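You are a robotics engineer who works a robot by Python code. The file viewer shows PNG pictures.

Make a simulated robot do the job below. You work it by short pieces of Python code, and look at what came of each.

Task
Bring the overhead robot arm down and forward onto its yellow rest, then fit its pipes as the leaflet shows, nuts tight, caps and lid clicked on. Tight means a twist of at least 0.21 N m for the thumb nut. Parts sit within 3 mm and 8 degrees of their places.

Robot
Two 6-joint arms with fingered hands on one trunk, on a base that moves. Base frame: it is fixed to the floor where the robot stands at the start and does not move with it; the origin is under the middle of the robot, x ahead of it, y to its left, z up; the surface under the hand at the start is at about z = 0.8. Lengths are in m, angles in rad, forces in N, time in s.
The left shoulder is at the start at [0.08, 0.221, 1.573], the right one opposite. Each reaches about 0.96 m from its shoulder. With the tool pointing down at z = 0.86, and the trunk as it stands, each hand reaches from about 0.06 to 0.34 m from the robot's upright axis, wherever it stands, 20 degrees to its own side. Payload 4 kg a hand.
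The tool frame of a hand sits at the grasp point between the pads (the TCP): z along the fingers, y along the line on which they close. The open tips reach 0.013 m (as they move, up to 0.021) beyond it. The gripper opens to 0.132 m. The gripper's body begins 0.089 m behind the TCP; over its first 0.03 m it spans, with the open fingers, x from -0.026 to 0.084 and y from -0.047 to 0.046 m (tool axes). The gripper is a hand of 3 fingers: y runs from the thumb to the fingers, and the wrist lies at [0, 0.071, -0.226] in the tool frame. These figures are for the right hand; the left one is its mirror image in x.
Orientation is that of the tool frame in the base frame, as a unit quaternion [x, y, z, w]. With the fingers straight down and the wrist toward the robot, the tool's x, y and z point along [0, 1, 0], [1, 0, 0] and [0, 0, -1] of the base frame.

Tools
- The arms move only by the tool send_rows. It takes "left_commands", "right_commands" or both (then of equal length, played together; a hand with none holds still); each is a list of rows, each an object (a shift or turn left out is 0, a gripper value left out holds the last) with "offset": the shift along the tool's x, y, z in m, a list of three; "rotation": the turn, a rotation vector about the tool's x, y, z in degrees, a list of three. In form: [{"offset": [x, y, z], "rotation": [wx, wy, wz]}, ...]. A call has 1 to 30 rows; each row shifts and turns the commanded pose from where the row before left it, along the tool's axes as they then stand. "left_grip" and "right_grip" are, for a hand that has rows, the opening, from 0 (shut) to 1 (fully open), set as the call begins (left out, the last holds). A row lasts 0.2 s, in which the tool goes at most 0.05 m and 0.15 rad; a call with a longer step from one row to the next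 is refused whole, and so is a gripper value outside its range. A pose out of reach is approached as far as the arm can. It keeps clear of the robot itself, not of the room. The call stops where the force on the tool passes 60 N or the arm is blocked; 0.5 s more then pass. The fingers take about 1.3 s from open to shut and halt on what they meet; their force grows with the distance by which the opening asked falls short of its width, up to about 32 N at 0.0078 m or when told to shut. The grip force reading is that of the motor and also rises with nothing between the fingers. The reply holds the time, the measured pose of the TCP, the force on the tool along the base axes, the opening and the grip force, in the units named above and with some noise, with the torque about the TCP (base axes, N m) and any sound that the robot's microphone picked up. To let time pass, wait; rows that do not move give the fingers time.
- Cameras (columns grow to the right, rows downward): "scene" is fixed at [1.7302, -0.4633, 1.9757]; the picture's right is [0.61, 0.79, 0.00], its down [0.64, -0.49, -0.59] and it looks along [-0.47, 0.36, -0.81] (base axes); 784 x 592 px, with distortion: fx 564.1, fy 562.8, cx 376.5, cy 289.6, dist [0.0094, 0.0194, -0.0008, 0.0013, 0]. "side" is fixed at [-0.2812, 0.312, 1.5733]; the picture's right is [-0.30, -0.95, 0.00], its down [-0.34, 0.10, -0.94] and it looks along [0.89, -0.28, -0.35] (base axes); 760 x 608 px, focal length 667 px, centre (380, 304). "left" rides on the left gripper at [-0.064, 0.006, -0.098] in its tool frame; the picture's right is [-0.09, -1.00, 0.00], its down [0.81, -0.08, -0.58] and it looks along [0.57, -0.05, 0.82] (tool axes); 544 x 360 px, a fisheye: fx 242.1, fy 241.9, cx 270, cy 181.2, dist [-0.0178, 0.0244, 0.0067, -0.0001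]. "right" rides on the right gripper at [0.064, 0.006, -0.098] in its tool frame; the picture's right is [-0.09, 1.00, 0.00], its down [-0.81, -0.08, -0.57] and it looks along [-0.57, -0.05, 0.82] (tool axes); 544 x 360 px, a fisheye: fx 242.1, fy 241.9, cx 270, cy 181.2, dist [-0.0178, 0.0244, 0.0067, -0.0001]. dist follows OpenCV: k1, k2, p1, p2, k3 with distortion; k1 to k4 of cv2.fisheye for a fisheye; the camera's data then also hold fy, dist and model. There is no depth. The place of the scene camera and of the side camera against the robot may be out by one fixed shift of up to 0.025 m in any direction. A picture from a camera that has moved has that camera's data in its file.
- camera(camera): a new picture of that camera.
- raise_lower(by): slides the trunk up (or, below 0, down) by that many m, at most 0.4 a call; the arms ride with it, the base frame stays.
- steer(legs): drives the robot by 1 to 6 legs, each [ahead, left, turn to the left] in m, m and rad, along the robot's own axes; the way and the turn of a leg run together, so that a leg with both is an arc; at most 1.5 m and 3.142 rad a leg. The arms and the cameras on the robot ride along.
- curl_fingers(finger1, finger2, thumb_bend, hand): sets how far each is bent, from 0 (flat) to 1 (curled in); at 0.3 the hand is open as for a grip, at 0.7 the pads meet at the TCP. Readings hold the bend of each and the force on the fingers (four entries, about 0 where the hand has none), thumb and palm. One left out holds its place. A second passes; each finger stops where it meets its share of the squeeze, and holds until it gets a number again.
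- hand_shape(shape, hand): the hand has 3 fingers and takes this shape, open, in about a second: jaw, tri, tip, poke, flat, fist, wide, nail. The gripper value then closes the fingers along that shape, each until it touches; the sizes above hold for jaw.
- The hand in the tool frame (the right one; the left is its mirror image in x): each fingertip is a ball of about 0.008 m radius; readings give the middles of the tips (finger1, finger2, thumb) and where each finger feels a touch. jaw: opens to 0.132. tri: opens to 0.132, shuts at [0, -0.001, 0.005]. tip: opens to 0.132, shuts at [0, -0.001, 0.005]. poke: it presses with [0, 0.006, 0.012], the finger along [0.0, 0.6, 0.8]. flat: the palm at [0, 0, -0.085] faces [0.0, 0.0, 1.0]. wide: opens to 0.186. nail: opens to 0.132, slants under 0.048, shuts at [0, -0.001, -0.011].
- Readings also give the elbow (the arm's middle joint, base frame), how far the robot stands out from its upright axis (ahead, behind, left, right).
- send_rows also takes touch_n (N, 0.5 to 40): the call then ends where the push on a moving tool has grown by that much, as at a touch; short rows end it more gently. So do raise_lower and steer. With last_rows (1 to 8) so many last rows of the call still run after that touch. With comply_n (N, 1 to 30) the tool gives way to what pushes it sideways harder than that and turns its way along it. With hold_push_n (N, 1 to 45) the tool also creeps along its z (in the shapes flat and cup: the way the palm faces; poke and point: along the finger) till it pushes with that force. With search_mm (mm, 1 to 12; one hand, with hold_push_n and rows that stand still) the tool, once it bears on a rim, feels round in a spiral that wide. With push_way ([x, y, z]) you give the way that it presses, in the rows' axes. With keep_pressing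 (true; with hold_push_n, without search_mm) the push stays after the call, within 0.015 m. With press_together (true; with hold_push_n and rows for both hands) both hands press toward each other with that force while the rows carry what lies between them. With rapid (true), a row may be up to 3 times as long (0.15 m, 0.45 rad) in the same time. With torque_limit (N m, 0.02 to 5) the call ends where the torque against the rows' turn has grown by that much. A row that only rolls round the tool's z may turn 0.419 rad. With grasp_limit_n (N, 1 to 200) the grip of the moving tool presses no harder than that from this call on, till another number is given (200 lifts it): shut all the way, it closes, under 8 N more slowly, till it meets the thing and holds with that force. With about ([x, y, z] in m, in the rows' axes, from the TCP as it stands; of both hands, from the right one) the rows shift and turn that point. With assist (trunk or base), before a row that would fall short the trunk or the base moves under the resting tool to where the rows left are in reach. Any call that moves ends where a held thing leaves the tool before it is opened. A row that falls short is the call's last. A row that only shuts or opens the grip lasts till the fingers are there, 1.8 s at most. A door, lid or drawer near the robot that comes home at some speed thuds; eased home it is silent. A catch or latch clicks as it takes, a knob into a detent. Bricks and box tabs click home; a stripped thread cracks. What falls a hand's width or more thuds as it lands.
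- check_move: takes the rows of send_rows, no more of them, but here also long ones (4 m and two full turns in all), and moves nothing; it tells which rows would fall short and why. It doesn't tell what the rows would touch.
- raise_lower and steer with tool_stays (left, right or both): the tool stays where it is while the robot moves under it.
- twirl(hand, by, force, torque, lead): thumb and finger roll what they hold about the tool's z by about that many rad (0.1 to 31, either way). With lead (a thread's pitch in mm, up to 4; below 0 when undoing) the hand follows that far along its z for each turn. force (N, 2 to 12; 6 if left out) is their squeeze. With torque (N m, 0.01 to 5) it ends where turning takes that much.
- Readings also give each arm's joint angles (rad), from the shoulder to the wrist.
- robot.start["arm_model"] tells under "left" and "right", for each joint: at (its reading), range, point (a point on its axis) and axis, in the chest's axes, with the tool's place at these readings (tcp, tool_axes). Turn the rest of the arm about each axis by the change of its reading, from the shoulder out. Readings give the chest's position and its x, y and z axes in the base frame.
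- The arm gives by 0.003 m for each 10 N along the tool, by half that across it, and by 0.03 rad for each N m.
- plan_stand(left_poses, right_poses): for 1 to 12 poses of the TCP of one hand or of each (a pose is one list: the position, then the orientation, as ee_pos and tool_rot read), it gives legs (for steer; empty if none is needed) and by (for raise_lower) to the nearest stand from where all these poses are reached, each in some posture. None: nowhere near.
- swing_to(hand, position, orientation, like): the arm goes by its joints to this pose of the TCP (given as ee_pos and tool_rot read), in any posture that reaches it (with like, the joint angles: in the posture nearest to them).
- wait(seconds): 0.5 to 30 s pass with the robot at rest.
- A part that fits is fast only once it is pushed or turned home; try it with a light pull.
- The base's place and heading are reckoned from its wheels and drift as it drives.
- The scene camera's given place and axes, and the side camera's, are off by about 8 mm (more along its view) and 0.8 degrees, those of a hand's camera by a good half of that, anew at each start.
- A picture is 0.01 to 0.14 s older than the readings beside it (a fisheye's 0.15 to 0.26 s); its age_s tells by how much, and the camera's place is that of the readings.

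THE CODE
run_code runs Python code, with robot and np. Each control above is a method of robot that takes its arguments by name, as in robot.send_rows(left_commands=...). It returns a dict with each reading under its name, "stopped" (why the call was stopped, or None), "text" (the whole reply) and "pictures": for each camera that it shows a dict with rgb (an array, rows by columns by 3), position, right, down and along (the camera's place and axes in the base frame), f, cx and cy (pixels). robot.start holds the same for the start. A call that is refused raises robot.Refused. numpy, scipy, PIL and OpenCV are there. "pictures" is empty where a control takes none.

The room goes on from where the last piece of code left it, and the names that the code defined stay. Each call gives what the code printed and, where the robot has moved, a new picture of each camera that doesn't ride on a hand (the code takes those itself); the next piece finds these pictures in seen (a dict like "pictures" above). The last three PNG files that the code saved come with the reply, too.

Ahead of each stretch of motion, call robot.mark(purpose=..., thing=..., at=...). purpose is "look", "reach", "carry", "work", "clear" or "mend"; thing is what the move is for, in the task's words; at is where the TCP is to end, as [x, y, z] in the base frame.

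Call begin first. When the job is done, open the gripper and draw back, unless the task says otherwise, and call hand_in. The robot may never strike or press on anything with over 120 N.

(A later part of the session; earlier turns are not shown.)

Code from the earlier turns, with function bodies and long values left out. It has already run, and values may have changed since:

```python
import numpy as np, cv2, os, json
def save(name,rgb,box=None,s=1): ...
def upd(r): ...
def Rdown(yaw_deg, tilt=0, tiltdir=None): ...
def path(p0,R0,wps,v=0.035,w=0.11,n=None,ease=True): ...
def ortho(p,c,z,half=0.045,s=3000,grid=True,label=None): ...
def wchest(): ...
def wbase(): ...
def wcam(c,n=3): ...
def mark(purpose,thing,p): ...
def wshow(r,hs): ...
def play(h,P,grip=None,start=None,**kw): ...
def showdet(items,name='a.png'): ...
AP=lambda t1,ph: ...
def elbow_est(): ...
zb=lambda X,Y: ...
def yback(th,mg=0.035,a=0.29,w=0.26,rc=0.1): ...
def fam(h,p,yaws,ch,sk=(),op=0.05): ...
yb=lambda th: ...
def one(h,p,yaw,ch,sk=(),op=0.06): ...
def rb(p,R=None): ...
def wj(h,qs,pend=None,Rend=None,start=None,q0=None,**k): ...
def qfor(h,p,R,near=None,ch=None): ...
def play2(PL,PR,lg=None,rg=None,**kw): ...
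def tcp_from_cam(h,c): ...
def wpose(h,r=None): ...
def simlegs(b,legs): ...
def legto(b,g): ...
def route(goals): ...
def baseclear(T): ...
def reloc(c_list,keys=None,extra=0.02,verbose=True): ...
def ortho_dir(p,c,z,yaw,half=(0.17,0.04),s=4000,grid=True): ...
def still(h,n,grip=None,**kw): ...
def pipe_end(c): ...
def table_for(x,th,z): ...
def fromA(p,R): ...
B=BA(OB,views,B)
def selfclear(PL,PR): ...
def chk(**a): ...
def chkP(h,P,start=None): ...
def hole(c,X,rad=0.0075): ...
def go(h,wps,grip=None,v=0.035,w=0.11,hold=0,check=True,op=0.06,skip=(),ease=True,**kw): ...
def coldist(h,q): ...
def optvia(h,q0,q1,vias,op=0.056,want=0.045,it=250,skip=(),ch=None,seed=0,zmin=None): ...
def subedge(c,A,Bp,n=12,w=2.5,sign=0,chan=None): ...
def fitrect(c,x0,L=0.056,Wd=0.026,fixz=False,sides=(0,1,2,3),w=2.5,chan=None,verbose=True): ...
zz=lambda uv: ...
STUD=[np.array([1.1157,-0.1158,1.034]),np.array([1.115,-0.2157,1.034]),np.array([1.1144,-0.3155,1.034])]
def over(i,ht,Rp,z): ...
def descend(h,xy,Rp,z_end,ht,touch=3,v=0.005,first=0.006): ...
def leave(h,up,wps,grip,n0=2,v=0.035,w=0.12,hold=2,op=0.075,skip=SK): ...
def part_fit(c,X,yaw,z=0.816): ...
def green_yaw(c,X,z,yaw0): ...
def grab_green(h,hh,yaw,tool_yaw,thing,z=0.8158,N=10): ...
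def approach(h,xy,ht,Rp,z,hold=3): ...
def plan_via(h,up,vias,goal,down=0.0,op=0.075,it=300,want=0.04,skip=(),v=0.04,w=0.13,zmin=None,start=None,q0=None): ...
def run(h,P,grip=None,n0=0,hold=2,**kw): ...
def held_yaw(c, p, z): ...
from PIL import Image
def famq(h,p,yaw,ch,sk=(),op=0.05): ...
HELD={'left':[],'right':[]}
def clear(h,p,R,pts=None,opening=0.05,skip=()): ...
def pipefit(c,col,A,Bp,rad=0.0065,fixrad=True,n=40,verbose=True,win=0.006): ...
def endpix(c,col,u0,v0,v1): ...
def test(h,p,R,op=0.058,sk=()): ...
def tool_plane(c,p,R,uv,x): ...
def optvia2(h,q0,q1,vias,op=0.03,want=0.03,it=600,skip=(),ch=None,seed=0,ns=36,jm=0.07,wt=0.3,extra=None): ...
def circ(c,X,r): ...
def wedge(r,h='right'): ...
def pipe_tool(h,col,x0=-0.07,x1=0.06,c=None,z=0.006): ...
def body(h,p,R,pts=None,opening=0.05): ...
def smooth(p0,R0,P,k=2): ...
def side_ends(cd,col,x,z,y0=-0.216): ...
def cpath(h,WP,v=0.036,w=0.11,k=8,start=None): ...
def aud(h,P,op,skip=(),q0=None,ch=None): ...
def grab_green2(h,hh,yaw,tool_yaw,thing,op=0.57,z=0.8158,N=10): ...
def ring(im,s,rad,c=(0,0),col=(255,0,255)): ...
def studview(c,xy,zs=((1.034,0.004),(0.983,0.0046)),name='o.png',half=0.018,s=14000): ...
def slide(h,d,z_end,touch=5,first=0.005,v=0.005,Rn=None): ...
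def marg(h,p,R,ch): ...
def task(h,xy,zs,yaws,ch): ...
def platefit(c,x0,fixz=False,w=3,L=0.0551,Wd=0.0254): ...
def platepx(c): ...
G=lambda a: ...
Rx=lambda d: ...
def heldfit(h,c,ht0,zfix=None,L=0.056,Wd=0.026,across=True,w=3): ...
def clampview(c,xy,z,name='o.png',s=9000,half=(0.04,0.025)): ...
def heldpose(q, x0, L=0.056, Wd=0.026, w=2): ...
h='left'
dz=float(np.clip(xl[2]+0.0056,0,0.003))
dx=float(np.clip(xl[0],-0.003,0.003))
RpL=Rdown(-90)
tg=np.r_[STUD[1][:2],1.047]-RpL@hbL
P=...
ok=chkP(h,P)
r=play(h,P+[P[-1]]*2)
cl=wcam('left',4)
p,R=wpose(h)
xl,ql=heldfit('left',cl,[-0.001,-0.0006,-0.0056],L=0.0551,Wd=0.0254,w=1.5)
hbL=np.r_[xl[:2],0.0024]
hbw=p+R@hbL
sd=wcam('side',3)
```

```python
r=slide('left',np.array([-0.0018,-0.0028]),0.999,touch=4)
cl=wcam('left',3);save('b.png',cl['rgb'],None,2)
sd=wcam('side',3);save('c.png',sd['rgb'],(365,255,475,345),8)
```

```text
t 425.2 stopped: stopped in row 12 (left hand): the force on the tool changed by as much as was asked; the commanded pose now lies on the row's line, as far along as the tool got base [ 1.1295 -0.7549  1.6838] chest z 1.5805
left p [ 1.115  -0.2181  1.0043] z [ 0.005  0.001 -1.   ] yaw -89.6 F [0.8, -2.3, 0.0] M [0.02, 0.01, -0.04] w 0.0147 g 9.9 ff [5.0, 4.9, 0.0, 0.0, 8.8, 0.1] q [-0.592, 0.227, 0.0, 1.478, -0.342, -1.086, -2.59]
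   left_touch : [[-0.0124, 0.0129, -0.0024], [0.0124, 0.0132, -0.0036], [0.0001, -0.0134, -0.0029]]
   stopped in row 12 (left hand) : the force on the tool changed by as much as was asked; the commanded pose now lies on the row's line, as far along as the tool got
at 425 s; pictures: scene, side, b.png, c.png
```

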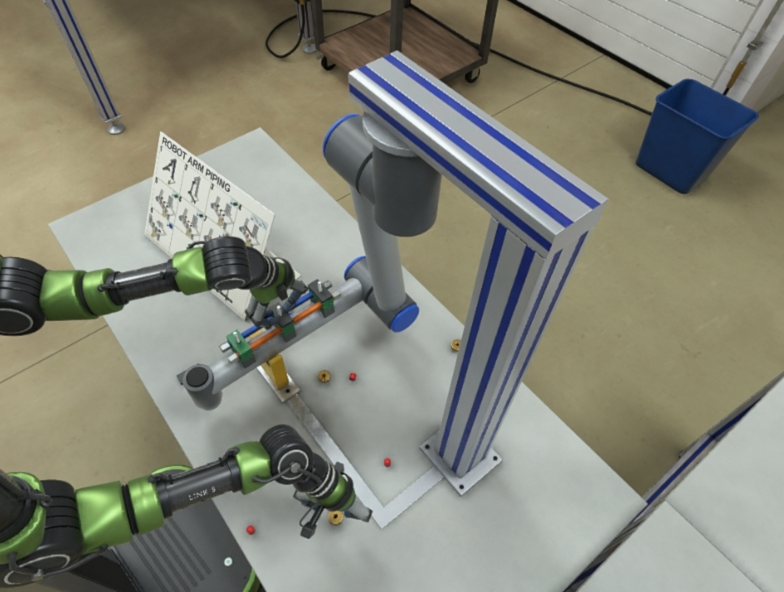

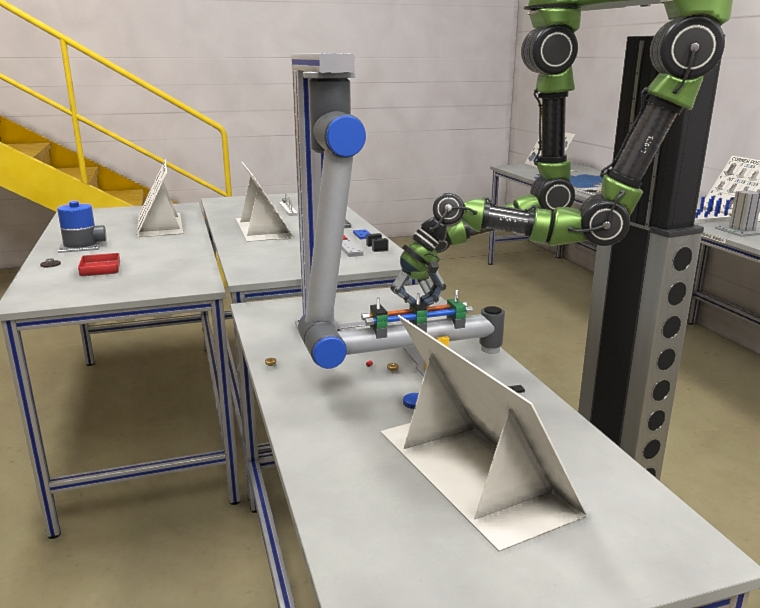

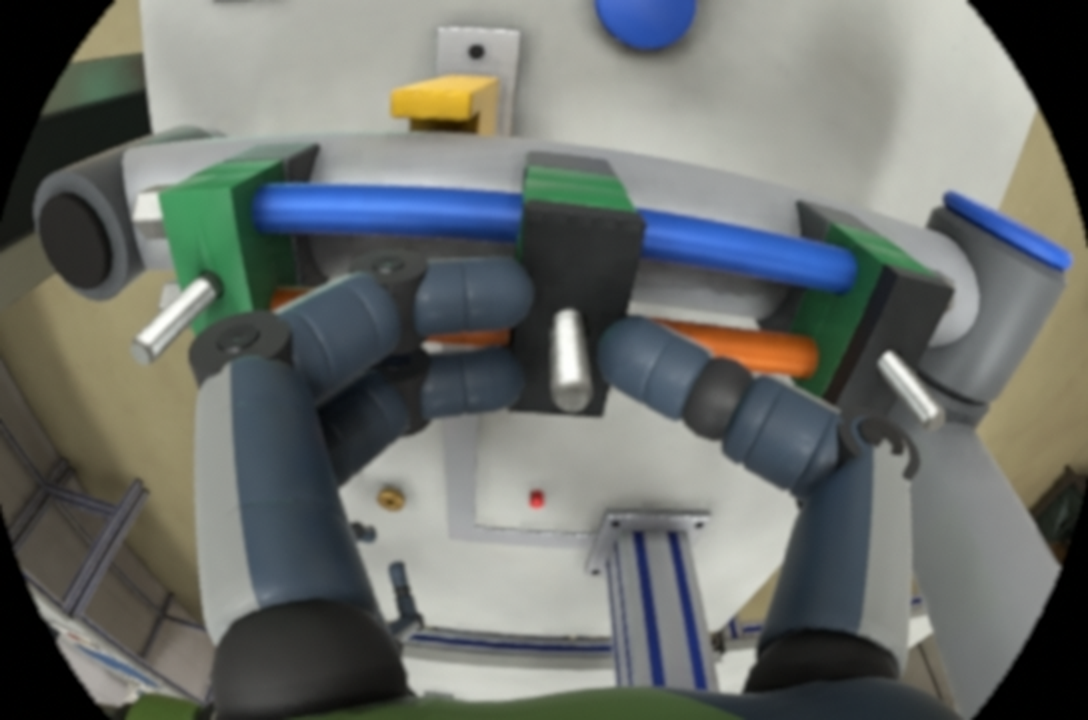

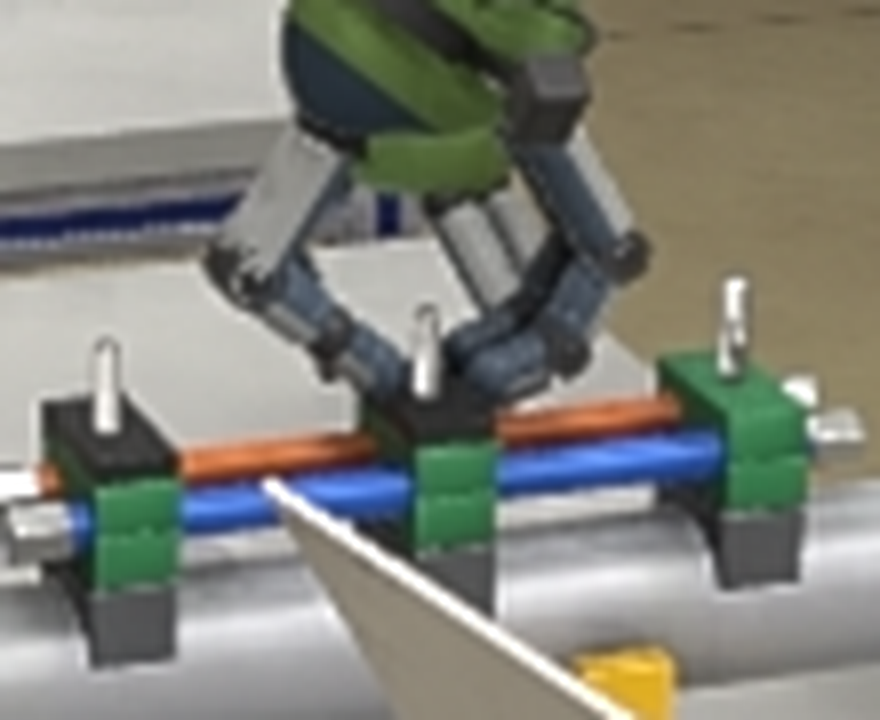

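```python
p,R=wpose(h);mark('clear','black plate for stud 2',p+[0,0,0.045])
r=play(h,[(p+[0,-0.0005,-0.0005],R),(p+[0,-0.0005,0],R),(p+[0,-0.0005,0.001],R)],grip=0.31,start=(p,R));HELD['left']=[]
cl=wcam('left',3);save('b.png',cl['rgb'],None,2)
p,R=wpose(h);ch=wchest();x2=B['X']['pl2'];print(x2)
for yaw in (-4,176): print(yaw,test('left',(0.995,-0.421,0.803),Rdown(yaw),0.041),test('left',(0.995,-0.421,0.845),Rdown(yaw),0.041),test('right',(0.995,-0.421,0.803),Rdown(yaw),0.041))
P0=path(p,R,[(p+[0,0,0.045],R)],v=0.018,ease=False)
P=P0+cpath(h,[((1.06,-0.26,1.06),-75),((0.99,-0.36,1.0),-35),((0.98,-0.415,0.91),-8),((0.985,-0.421,0.845),-4)],start=P0[-1],v=0.036,w=0.11,k=6)
aud(h,P,0.041,skip=('s2','p2','u2'));print(chkP(h,P))
```

```text
t 427.0 stopped: None base [ 1.1295 -0.7549  1.6838] chest z 1.5806
left p [ 1.1136 -0.2185  1.0047] z [ 0.004  0.    -1.   ] yaw -89.6 F [0.4, -0.1, -0.1] M [0.0, -0.01, 0.03] w 0.0409 g 0.1 ff [0.0, 0.0, 0.0, 0.0, 0.0, 0.1] q [-0.593, 0.223, 0.0, 1.485, -0.342, -1.091, -2.592]
[ 0.9942 -0.4212  0.8033]
-4 [(0.49, (0.013, 'hand-wr'), 0.183, [-0.65, -0.02, 0.0, 1.16, -0.61, -1.52, -0.95])] [(0.38, (0.014, 'fing-wr'), 0.173, [-0.65, -0.08, 0.0, 1.36, -0.61, -1.63, -1.04])] [(0.95, (0.013, 'hand-wr'), 0.196, [-0.75, 0.07, 0.0, 1.06, 0.68, -0.65, 2.05])]
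176 [(0.76, (0.015, 'fing-wr'), 0.166, [-0.2, -0.11, 0.0, 1.26, 0.75, -1.24, 1.3])] [(0.66, (0.009, 'fing-wr'), 0.151, [-0.2, -0.17, 0.0, 1.45, 0.72, -1.34, 1.39])] []
left 20 clear [32, 47, 60, 58, 51, 50, 52, 56, 58, 60, 63, 68, 69, 64, 54, 41, 31, 27, 25, 24] (0.024, 'fing-wr') ikerr 0.0 jm 0.29 col 0.161 dq 0.13 qend [-0.62 -0.09  0.    1.37 -0.62 -1.62 -1.05]
True
at 427 s; pictures: scene, side, b.png
```

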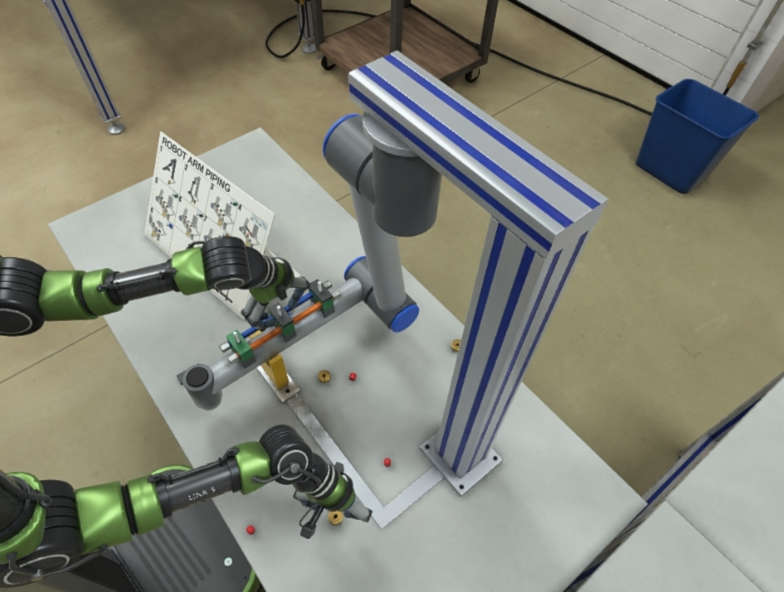

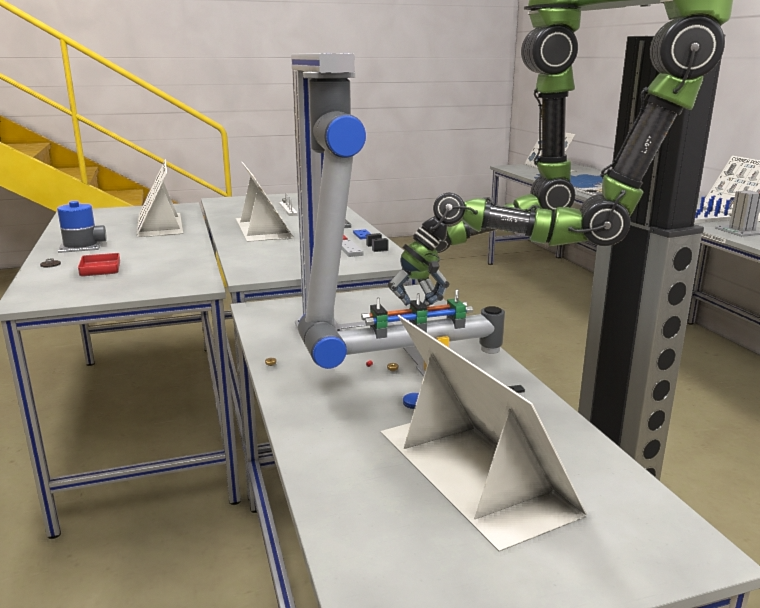

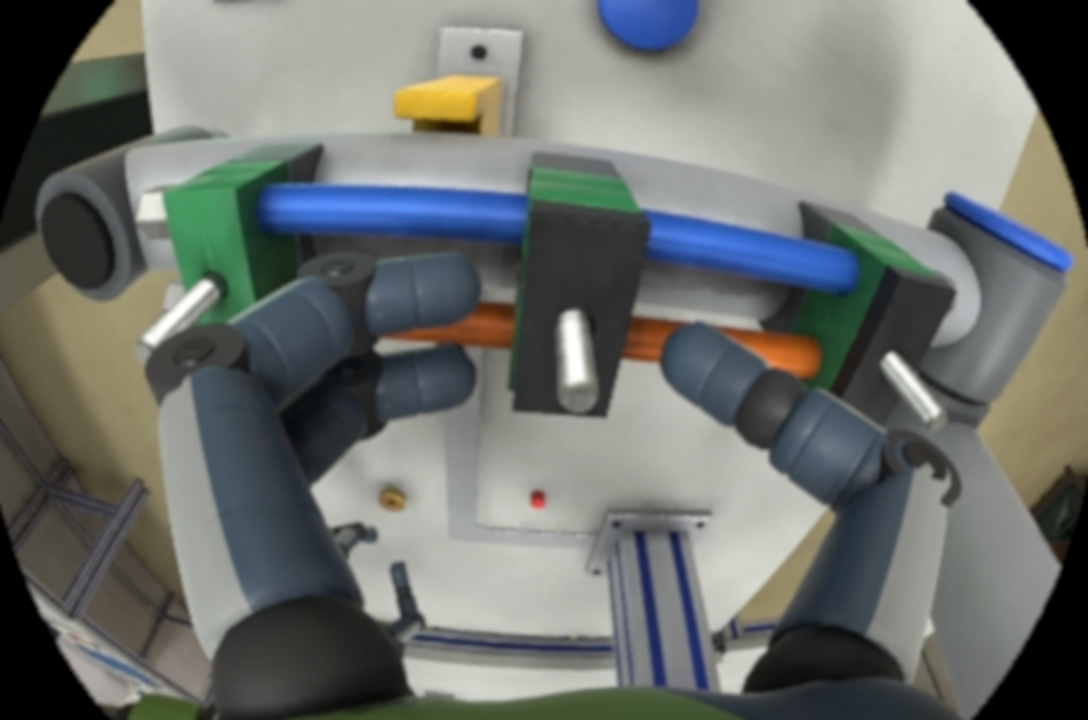

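```python
r=play(h,P0)
mark('reach','black plate for stud 3',[0.995,-0.421,0.803])
r=play(h,P[len(P0):]+[P[-1]]*2,start=P0[-1])
cl=wcam('left',3);save('b.png',cl['rgb'],None,2)
x2=platefit(cl,[0.995,-0.421,0.808,np.radians(86)],fixz=True,w=6);x2b=platefit(cl,x2,fixz=False,w=1.5)
Image.fromarray(ortho(cl,x2[:2],0.808,0.04,8000)).save('a.png')
sd=wcam('side',3);save('c.png',sd['rgb'],(440,260,580,410),6)
```

```text
t 428.0 stopped: None base [ 1.1295 -0.7549  1.6838] chest z 1.5806
left p [ 1.1167 -0.2179  1.0511] z [ 0.005  0.003 -1.   ] yaw -89.6 F [0.3, 0.2, 0.2] M [0.0, -0.03, -0.01] w 0.0409 g 0.0 ff [0.1, 0.1, 0.1, 0.1, 0.1, 0.0] q [-0.597, 0.237, 0.0, 1.597, -0.326, -1.21, -2.632]
t 431.9 stopped: None base [ 1.1295 -0.7549  1.6838] chest z 1.5805
left p [ 0.9846 -0.4212  0.8451] z [-0.005  0.003 -1.   ] yaw -4.1 F [-0.3, -0.3, 0.6] M [-0.01, 0.0, 0.01] w 0.0409 g 0.2 ff [0.1, 0.0, 0.1, 0.0, 0.0, 0.0] q [-0.63, -0.103, 0.0, 1.393, -0.625, -1.625, -1.049]
   left_mean force : [-0.11, -0.38, -0.58]
   right_mean force : [-0.25, -0.08, -0.56]
rect [ 0.9957 -0.4241  0.808 ] yaw 85.82 med res 0.1 [11, 12, 12]
rect [ 0.9957 -0.4243  0.8088] yaw 85.74 med res 0.11 [12, 12, 12]
at 432 s; pictures: scene, side, b.png, a.png, c.png
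```

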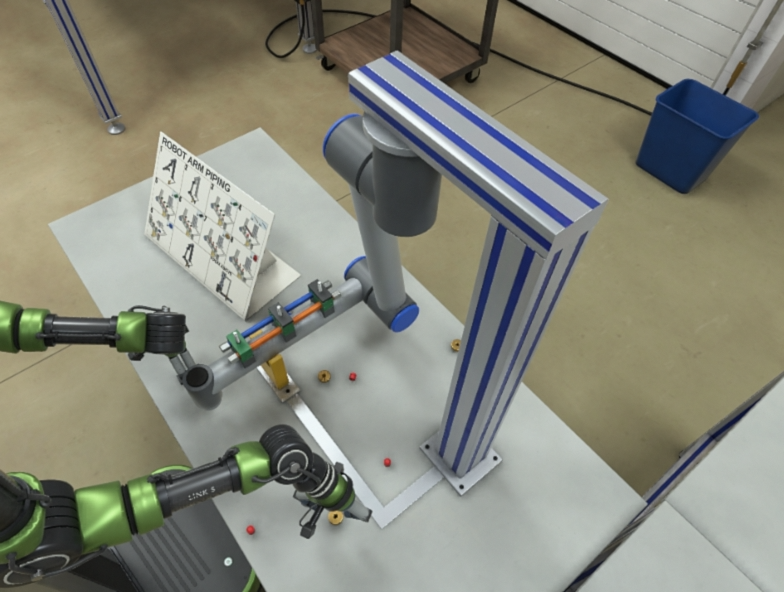

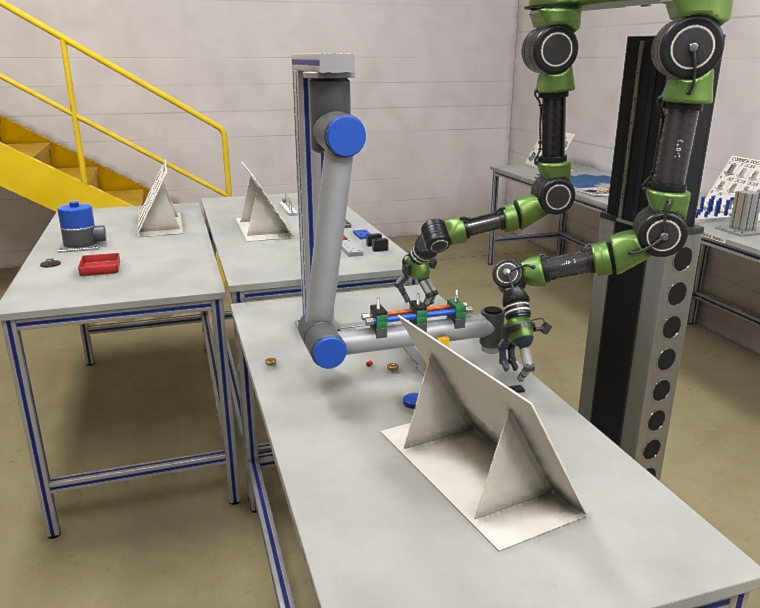

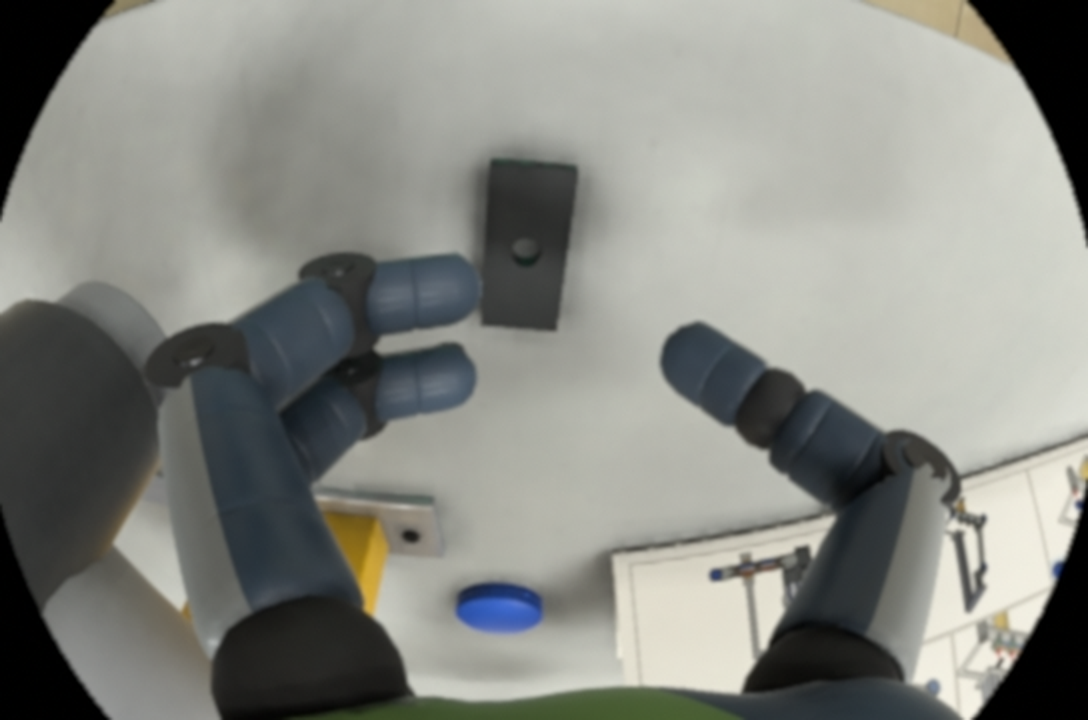

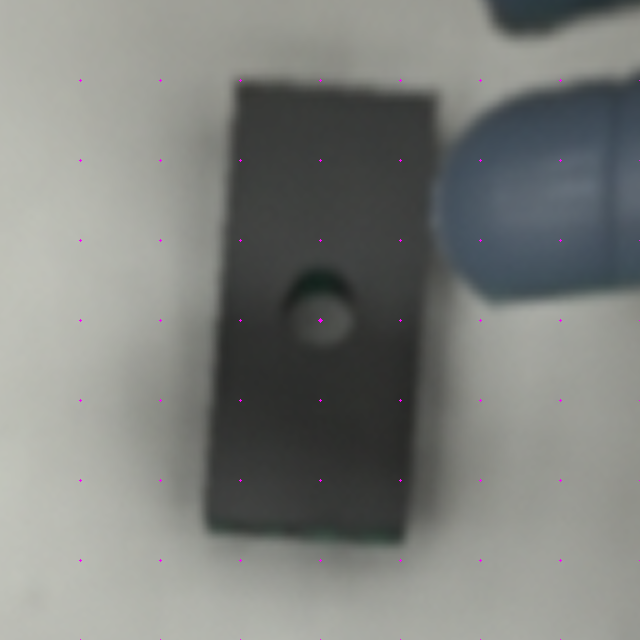

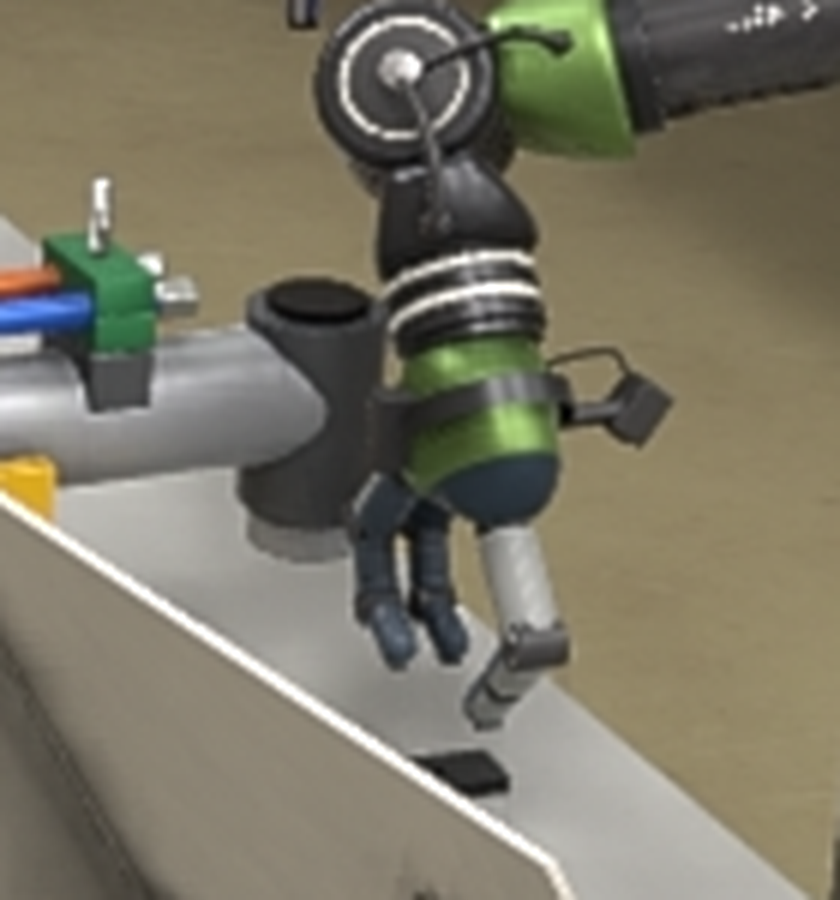

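```python
Rg=Rdown(-4.2);tg=np.array([0.9956,-0.4224,0.8026])-Rg@np.array([0,-0.001,0])
p,R=wpose(h)
P=path(p,R,[(tg+[-0.002,0,0.015],Rg),(tg,Rg)],v=0.005,ease=False);P+=[P[-1]]*2
r=play(h,P,start=(p,R),touch_n=4)
cl=wcam('left',3);xl,ql=heldfit('left',cl,[0.0,-0.001,-0.0056],L=0.0551,Wd=0.0254,w=2.5)
Image.fromarray(ortho(ql,(0,0),xl[2],(0.04,0.03),9000)).save('a.png')
```

```text
t 434.3 stopped: None base [ 1.1295 -0.7549  1.6838] chest z 1.5805
left p [ 0.9974 -0.4206  0.802 ] z [ 0.004 -0.004 -1.   ] yaw -4.1 F [-0.7, 0.1, -1.0] M [0.02, 0.01, 0.0] w 0.0409 g 0.0 ff [0.0, 0.0, 0.1, 0.0, 0.0, 0.0] q [-0.658, -0.031, 0.0, 1.183, -0.606, -1.525, -0.951]
   left_mean force : [0.19, 0.36, -0.16]
   right_mean force : [0.18, -0.2, 0.0]
rect [-0.0005 -0.0011 -0.0059] yaw 0.24 med res 0.12 [12, 12, 2, 8]
at 434 s; pictures: scene, side, a.png
```

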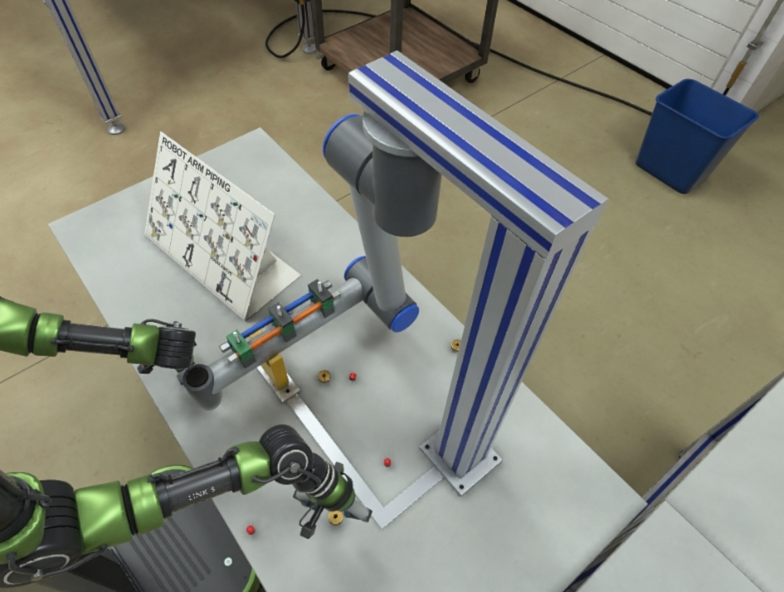

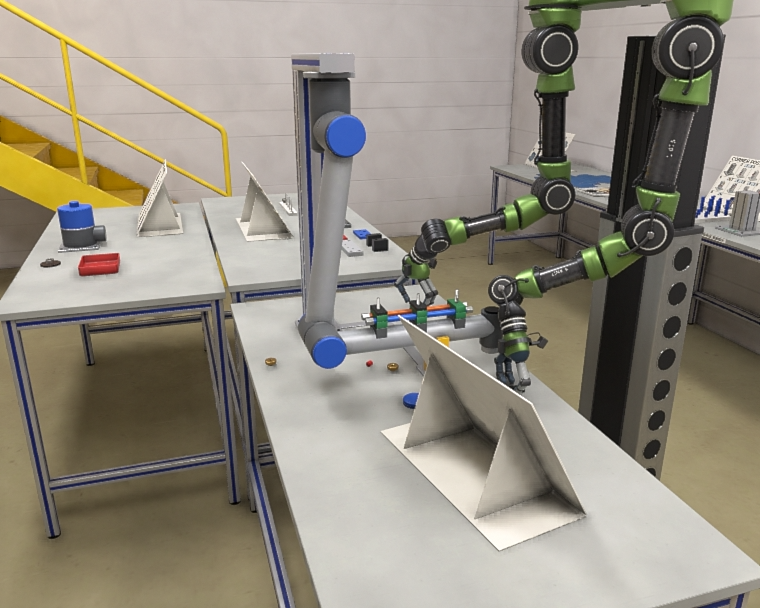

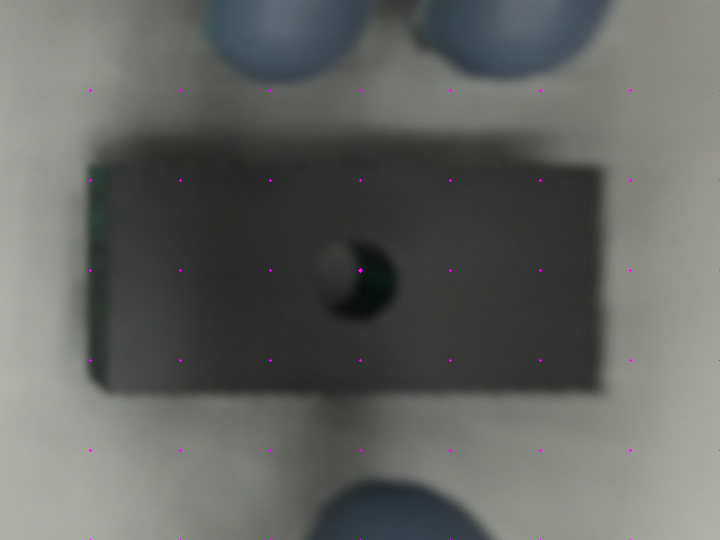

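```python
r=still(h,1,grip=0,grasp_limit_n=10)
p,R=wpose(h);mark('carry','black plate for stud 3',[1.115,-0.318,1.001])
P=[(p+[-a,0,d],R) for a,d in ((0,0.002),(0,0.006),(0.002,0.012),(0.006,0.02),(0.012,0.03))]
r=play(h,P+[P[-1]],start=(p,R))
cl=wcam('left',3);xl,ql=heldfit('left',cl,[-0.0008,-0.0006,-0.0056],L=0.0551,Wd=0.0254,w=1.5)
Image.fromarray(ortho(ql,(0,0),xl[2],(0.04,0.03),9000)).save('a.png')
HELD['left']=[((-0.016,0,-0.008),0.014),((0,0,-0.008),0.014),((0.016,0,-0.008),0.014)]
hbL=np.r_[xl[:2],0.0024];tg=np.array([1.1142,-0.3175,1.047])-RpL@hbL
P=cpath(h,[((0.975,-0.41,0.90),-8),((0.985,-0.37,1.0),-35),((1.05,-0.33,1.07),-72),(tg+[-0.008,0,0.022],RpL),(tg,RpL)],v=0.03,w=0.11,k=6)
aud(h,P,0.026);ok=chkP(h,P);print(ok,tg)
```

```text
t 436.5 stopped: None base [ 1.1295 -0.7549  1.6838] chest z 1.5806
left p [ 0.9974 -0.4208  0.8023] z [ 0.002 -0.003 -1.   ] yaw -4.1 F [-1.6, 0.6, 3.8] M [0.0, 0.08, 0.0] w 0.017 g 10.6 ff [4.6, 3.6, 0.0, 0.0, 11.1, 0.1] q [-0.66, -0.03, 0.0, 1.182, -0.606, -1.527, -0.949]
   left_mean force : [-0.01, 0.03, 1.01]
   left_touch : [[-0.0122, 0.0108, -0.0034], [0.0111, 0.0111, -0.0039], [0.0004, -0.0144, -0.0021]]
   right_mean force : [-0.15, -0.05, -0.03]
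  tips [[-0.0112, 0.0159, -0.0107], [0.0122, 0.0162, -0.0107], [0.0, -0.0173, -0.0138]]
t 438.0 stopped: None base [ 1.1295 -0.7549  1.6838] chest z 1.5805
left p [ 0.9844 -0.4217  0.8325] z [ 0.006 -0.002 -1.   ] yaw -4.1 F [0.1, 0.1, -0.4] M [-0.01, 0.02, 0.0] w 0.0169 g 9.4 ff [4.0, 3.6, 0.0, 0.0, 8.4, 0.1] q [-0.628, -0.091, 0.0, 1.342, -0.616, -1.592, -1.031]
   left_touch : [[-0.0115, 0.0112, -0.0035], [0.0113, 0.0107, -0.0046], [0.0007, -0.0155, -0.0031]]
rect [-0.0012 -0.0039 -0.0061] yaw -0.76 med res 0.16 [1, 12, 3, 4]
left 18 clear [31, 36, 38, 44, 56, 68, 76, 80, 76, 72, 69, 65, 56, 45, 35, 30, 18, 9] (0.009, 'held-s3') ikerr 0.0 jm 0.33 col 0.162 dq 0.13 qend [-0.72  0.02  0.    1.86 -0.39 -1.3  -2.54]
True [ 1.1154 -0.3214  1.0494]
at 438 s; pictures: scene, side, a.png
```

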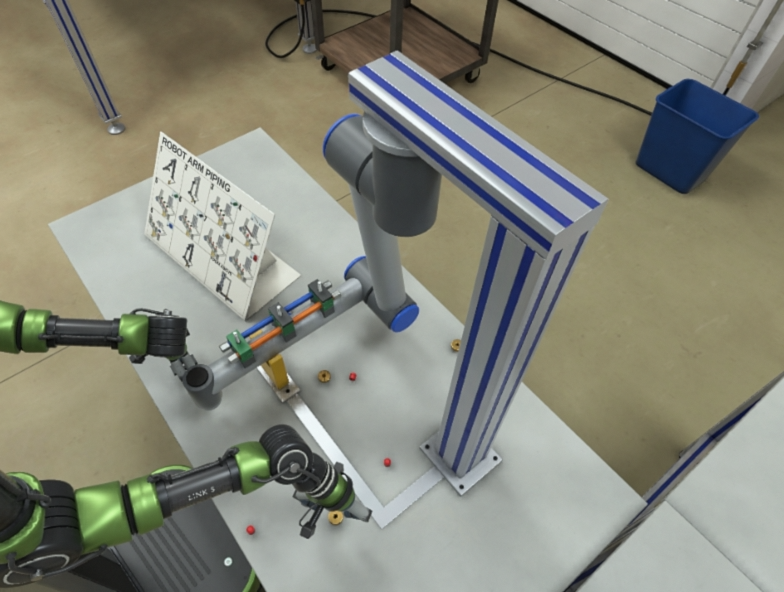

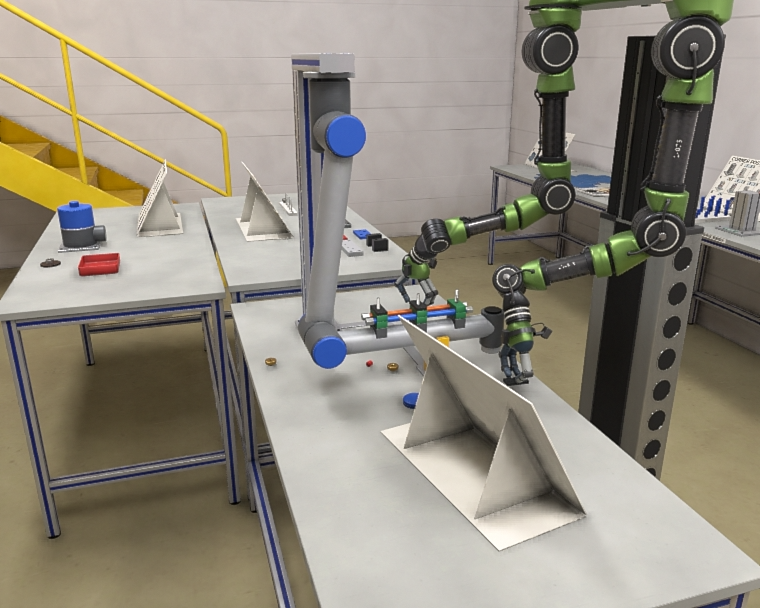

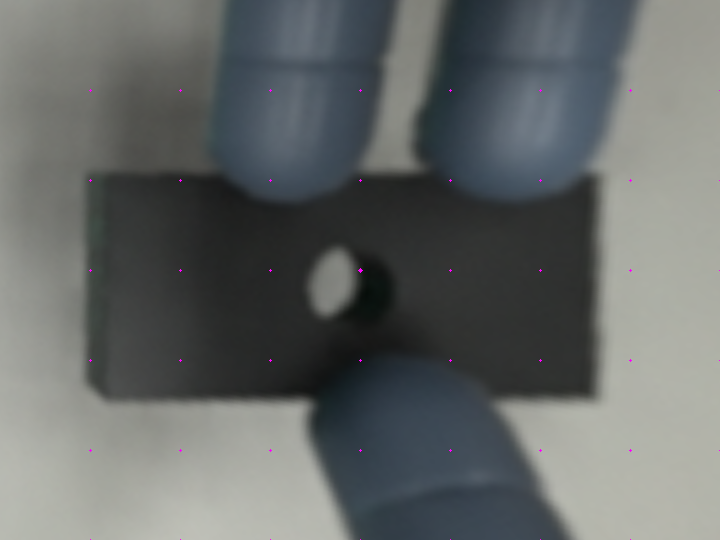

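```python
xl,ql=heldfit('left',cl,[-0.0012,-0.0019,-0.0058],L=0.0551,Wd=0.0254,w=1.2);heldpose(ql,xl,L=0.0551,Wd=0.0254,w=1.2)
hbL=np.array([-0.0012,-0.0019,0.0022]);tg=np.array([1.1142,-0.3175,1.047])-RpL@hbL
P=cpath(h,[((0.975,-0.41,0.90),-8),((0.985,-0.37,1.0),-35),((1.05,-0.33,1.07),-72),(tg+[-0.008,0,0.022],RpL),(tg,RpL)],v=0.03,w=0.11,k=6)
assert chkP(h,P)
r=play(h,P+[P[-1]]*2)
cl=wcam('left',4);p,R=wpose(h)
xl,ql=heldfit('left',cl,[-0.0012,-0.0019,-0.0058],L=0.0551,Wd=0.0254,w=1.5)
hbL=np.r_[xl[:2],0.0022];hbw=p+R@hbL;print('hole bottom',hbw)
clampview(cl,hbw[:2],0.999,'a.png');clampview(cl,hbw[:2],0.983,'b.png')
sd=wcam('side',3);save('c.png',sd['rgb'],(400,250,510,340),8)
```

```text
rect [-0.0007 -0.0019 -0.0056] yaw 0.29 med res 0.11 [7, 12, 4, 5]
pose [-0.0007 -0.0019 -0.0057] [-0.75  0.05  0.32] 0.14 [7, 12, 4, 5]
t 442.2 stopped: None base [ 1.1295 -0.7549  1.6838] chest z 1.5805
left p [ 1.1178 -0.319   1.0477] z [-0.001 -0.001 -1.   ] yaw -90.2 F [-0.1, 0.9, -0.4] M [-0.02, 0.0, 0.02] w 0.0169 g 9.7 ff [4.0, 3.5, 0.1, 0.0, 8.0, 0.0] q [-0.726, 0.016, 0.0, 1.869, -0.393, -1.302, -2.541]
   left_mean force : [0.23, 0.43, -0.62]
   left_touch : [[-0.0123, 0.011, -0.0041], [0.0108, 0.0106, -0.004], [-0.0001, -0.0146, -0.0029]]
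   right_mean force : [-0.07, -0.46, 0.01]
rect [-0.0007 -0.002  -0.0057] yaw 0.24 med res 0.12 [7, 12, 5]
hole bottom [ 1.1172 -0.317   1.0455]
at 442 s; pictures: scene, side, a.png, b.png, c.png
```

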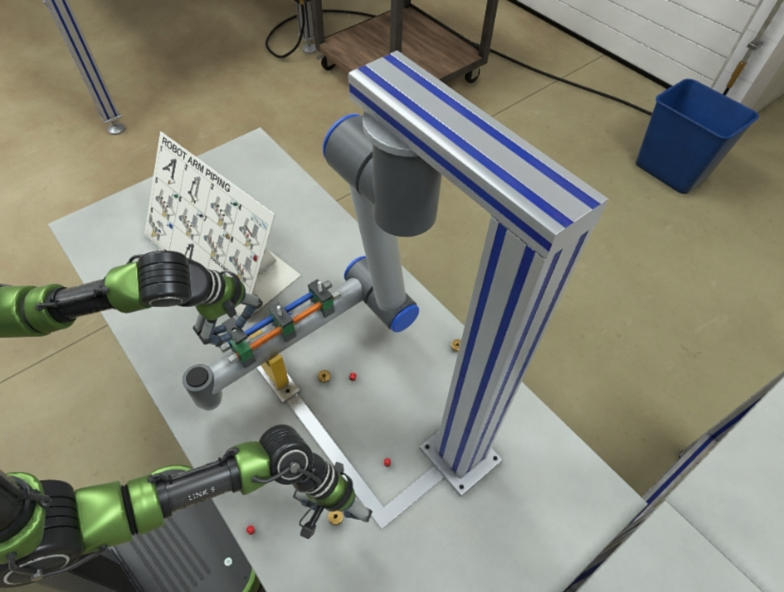

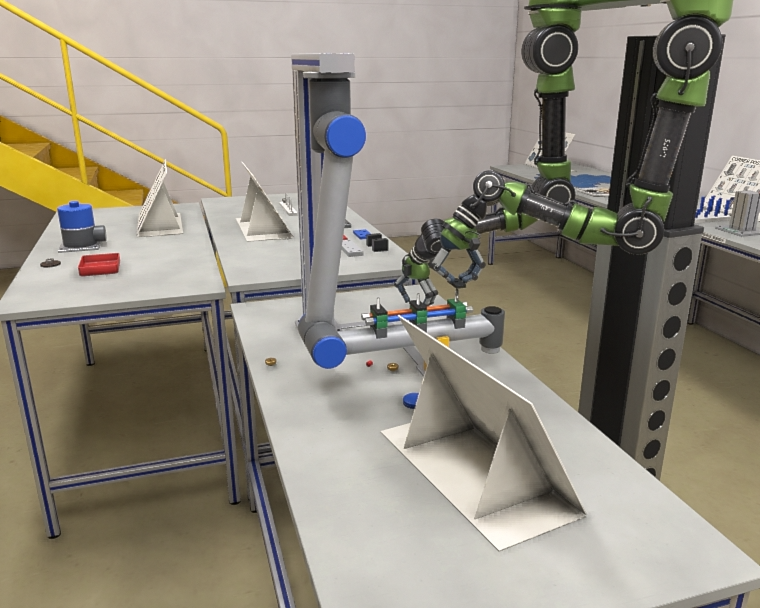

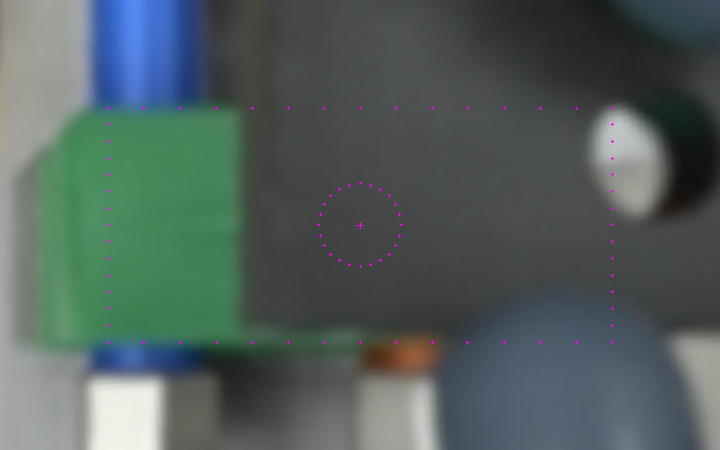

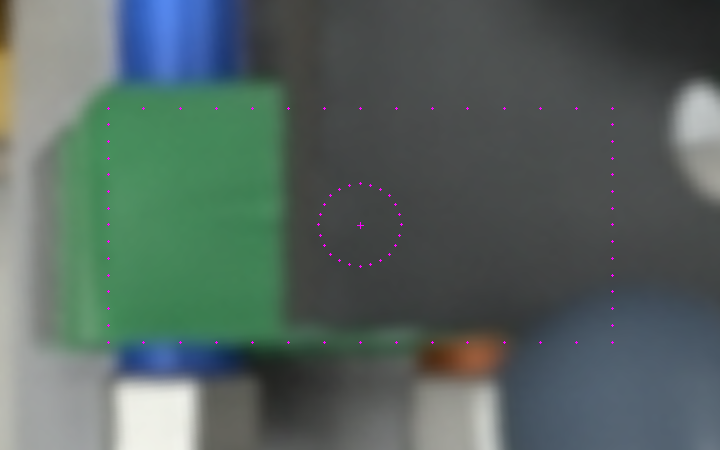

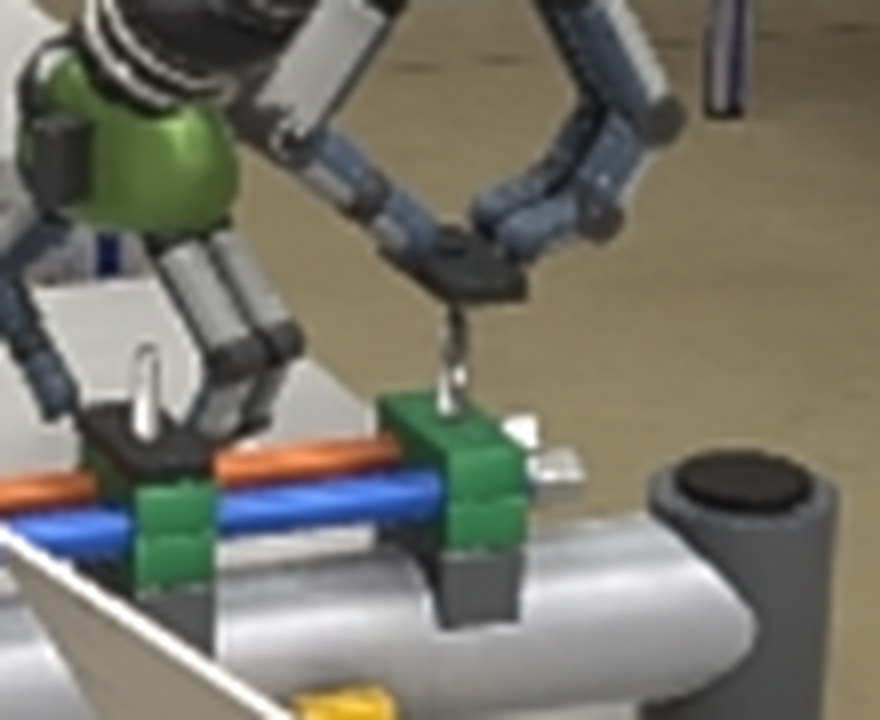

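```python
r=slide('left',np.array([-0.0027,-0.0013]),0.999,touch=4)
cl=wcam('left',3);save('b.png',cl['rgb'],None,2)
sd=wcam('side',3);save('c.png',sd['rgb'],(400,250,510,340),8)
```

```text
t 445.2 stopped: stopped in row 11 (left hand): the force on the tool changed by as much as was asked; the commanded pose now lies on the row's line, as far along as the tool got base [ 1.1295 -0.7549  1.6838] chest z 1.5796
left p [ 1.1153 -0.3202  1.0037] z [-0.002 -0.001 -1.   ] yaw -90.2 F [0.3, 0.6, -0.4] M [0.0, -0.02, 0.0] w 0.0163 g 9.8 ff [4.7, 4.3, 0.0, 0.0, 10.0, 0.0] q [-0.721, -0.009, 0.0, 1.765, -0.407, -1.183, -2.494]
   left_touch : [[-0.0117, 0.0113, -0.0028], [0.0113, 0.0108, -0.0024], [-0.0003, -0.0145, -0.0026]]
   stopped in row 11 (left hand) : the force on the tool changed by as much as was asked; the commanded pose now lies on the row's line, as far along as the tool got
at 445 s; pictures: scene, side, b.png, c.png
```

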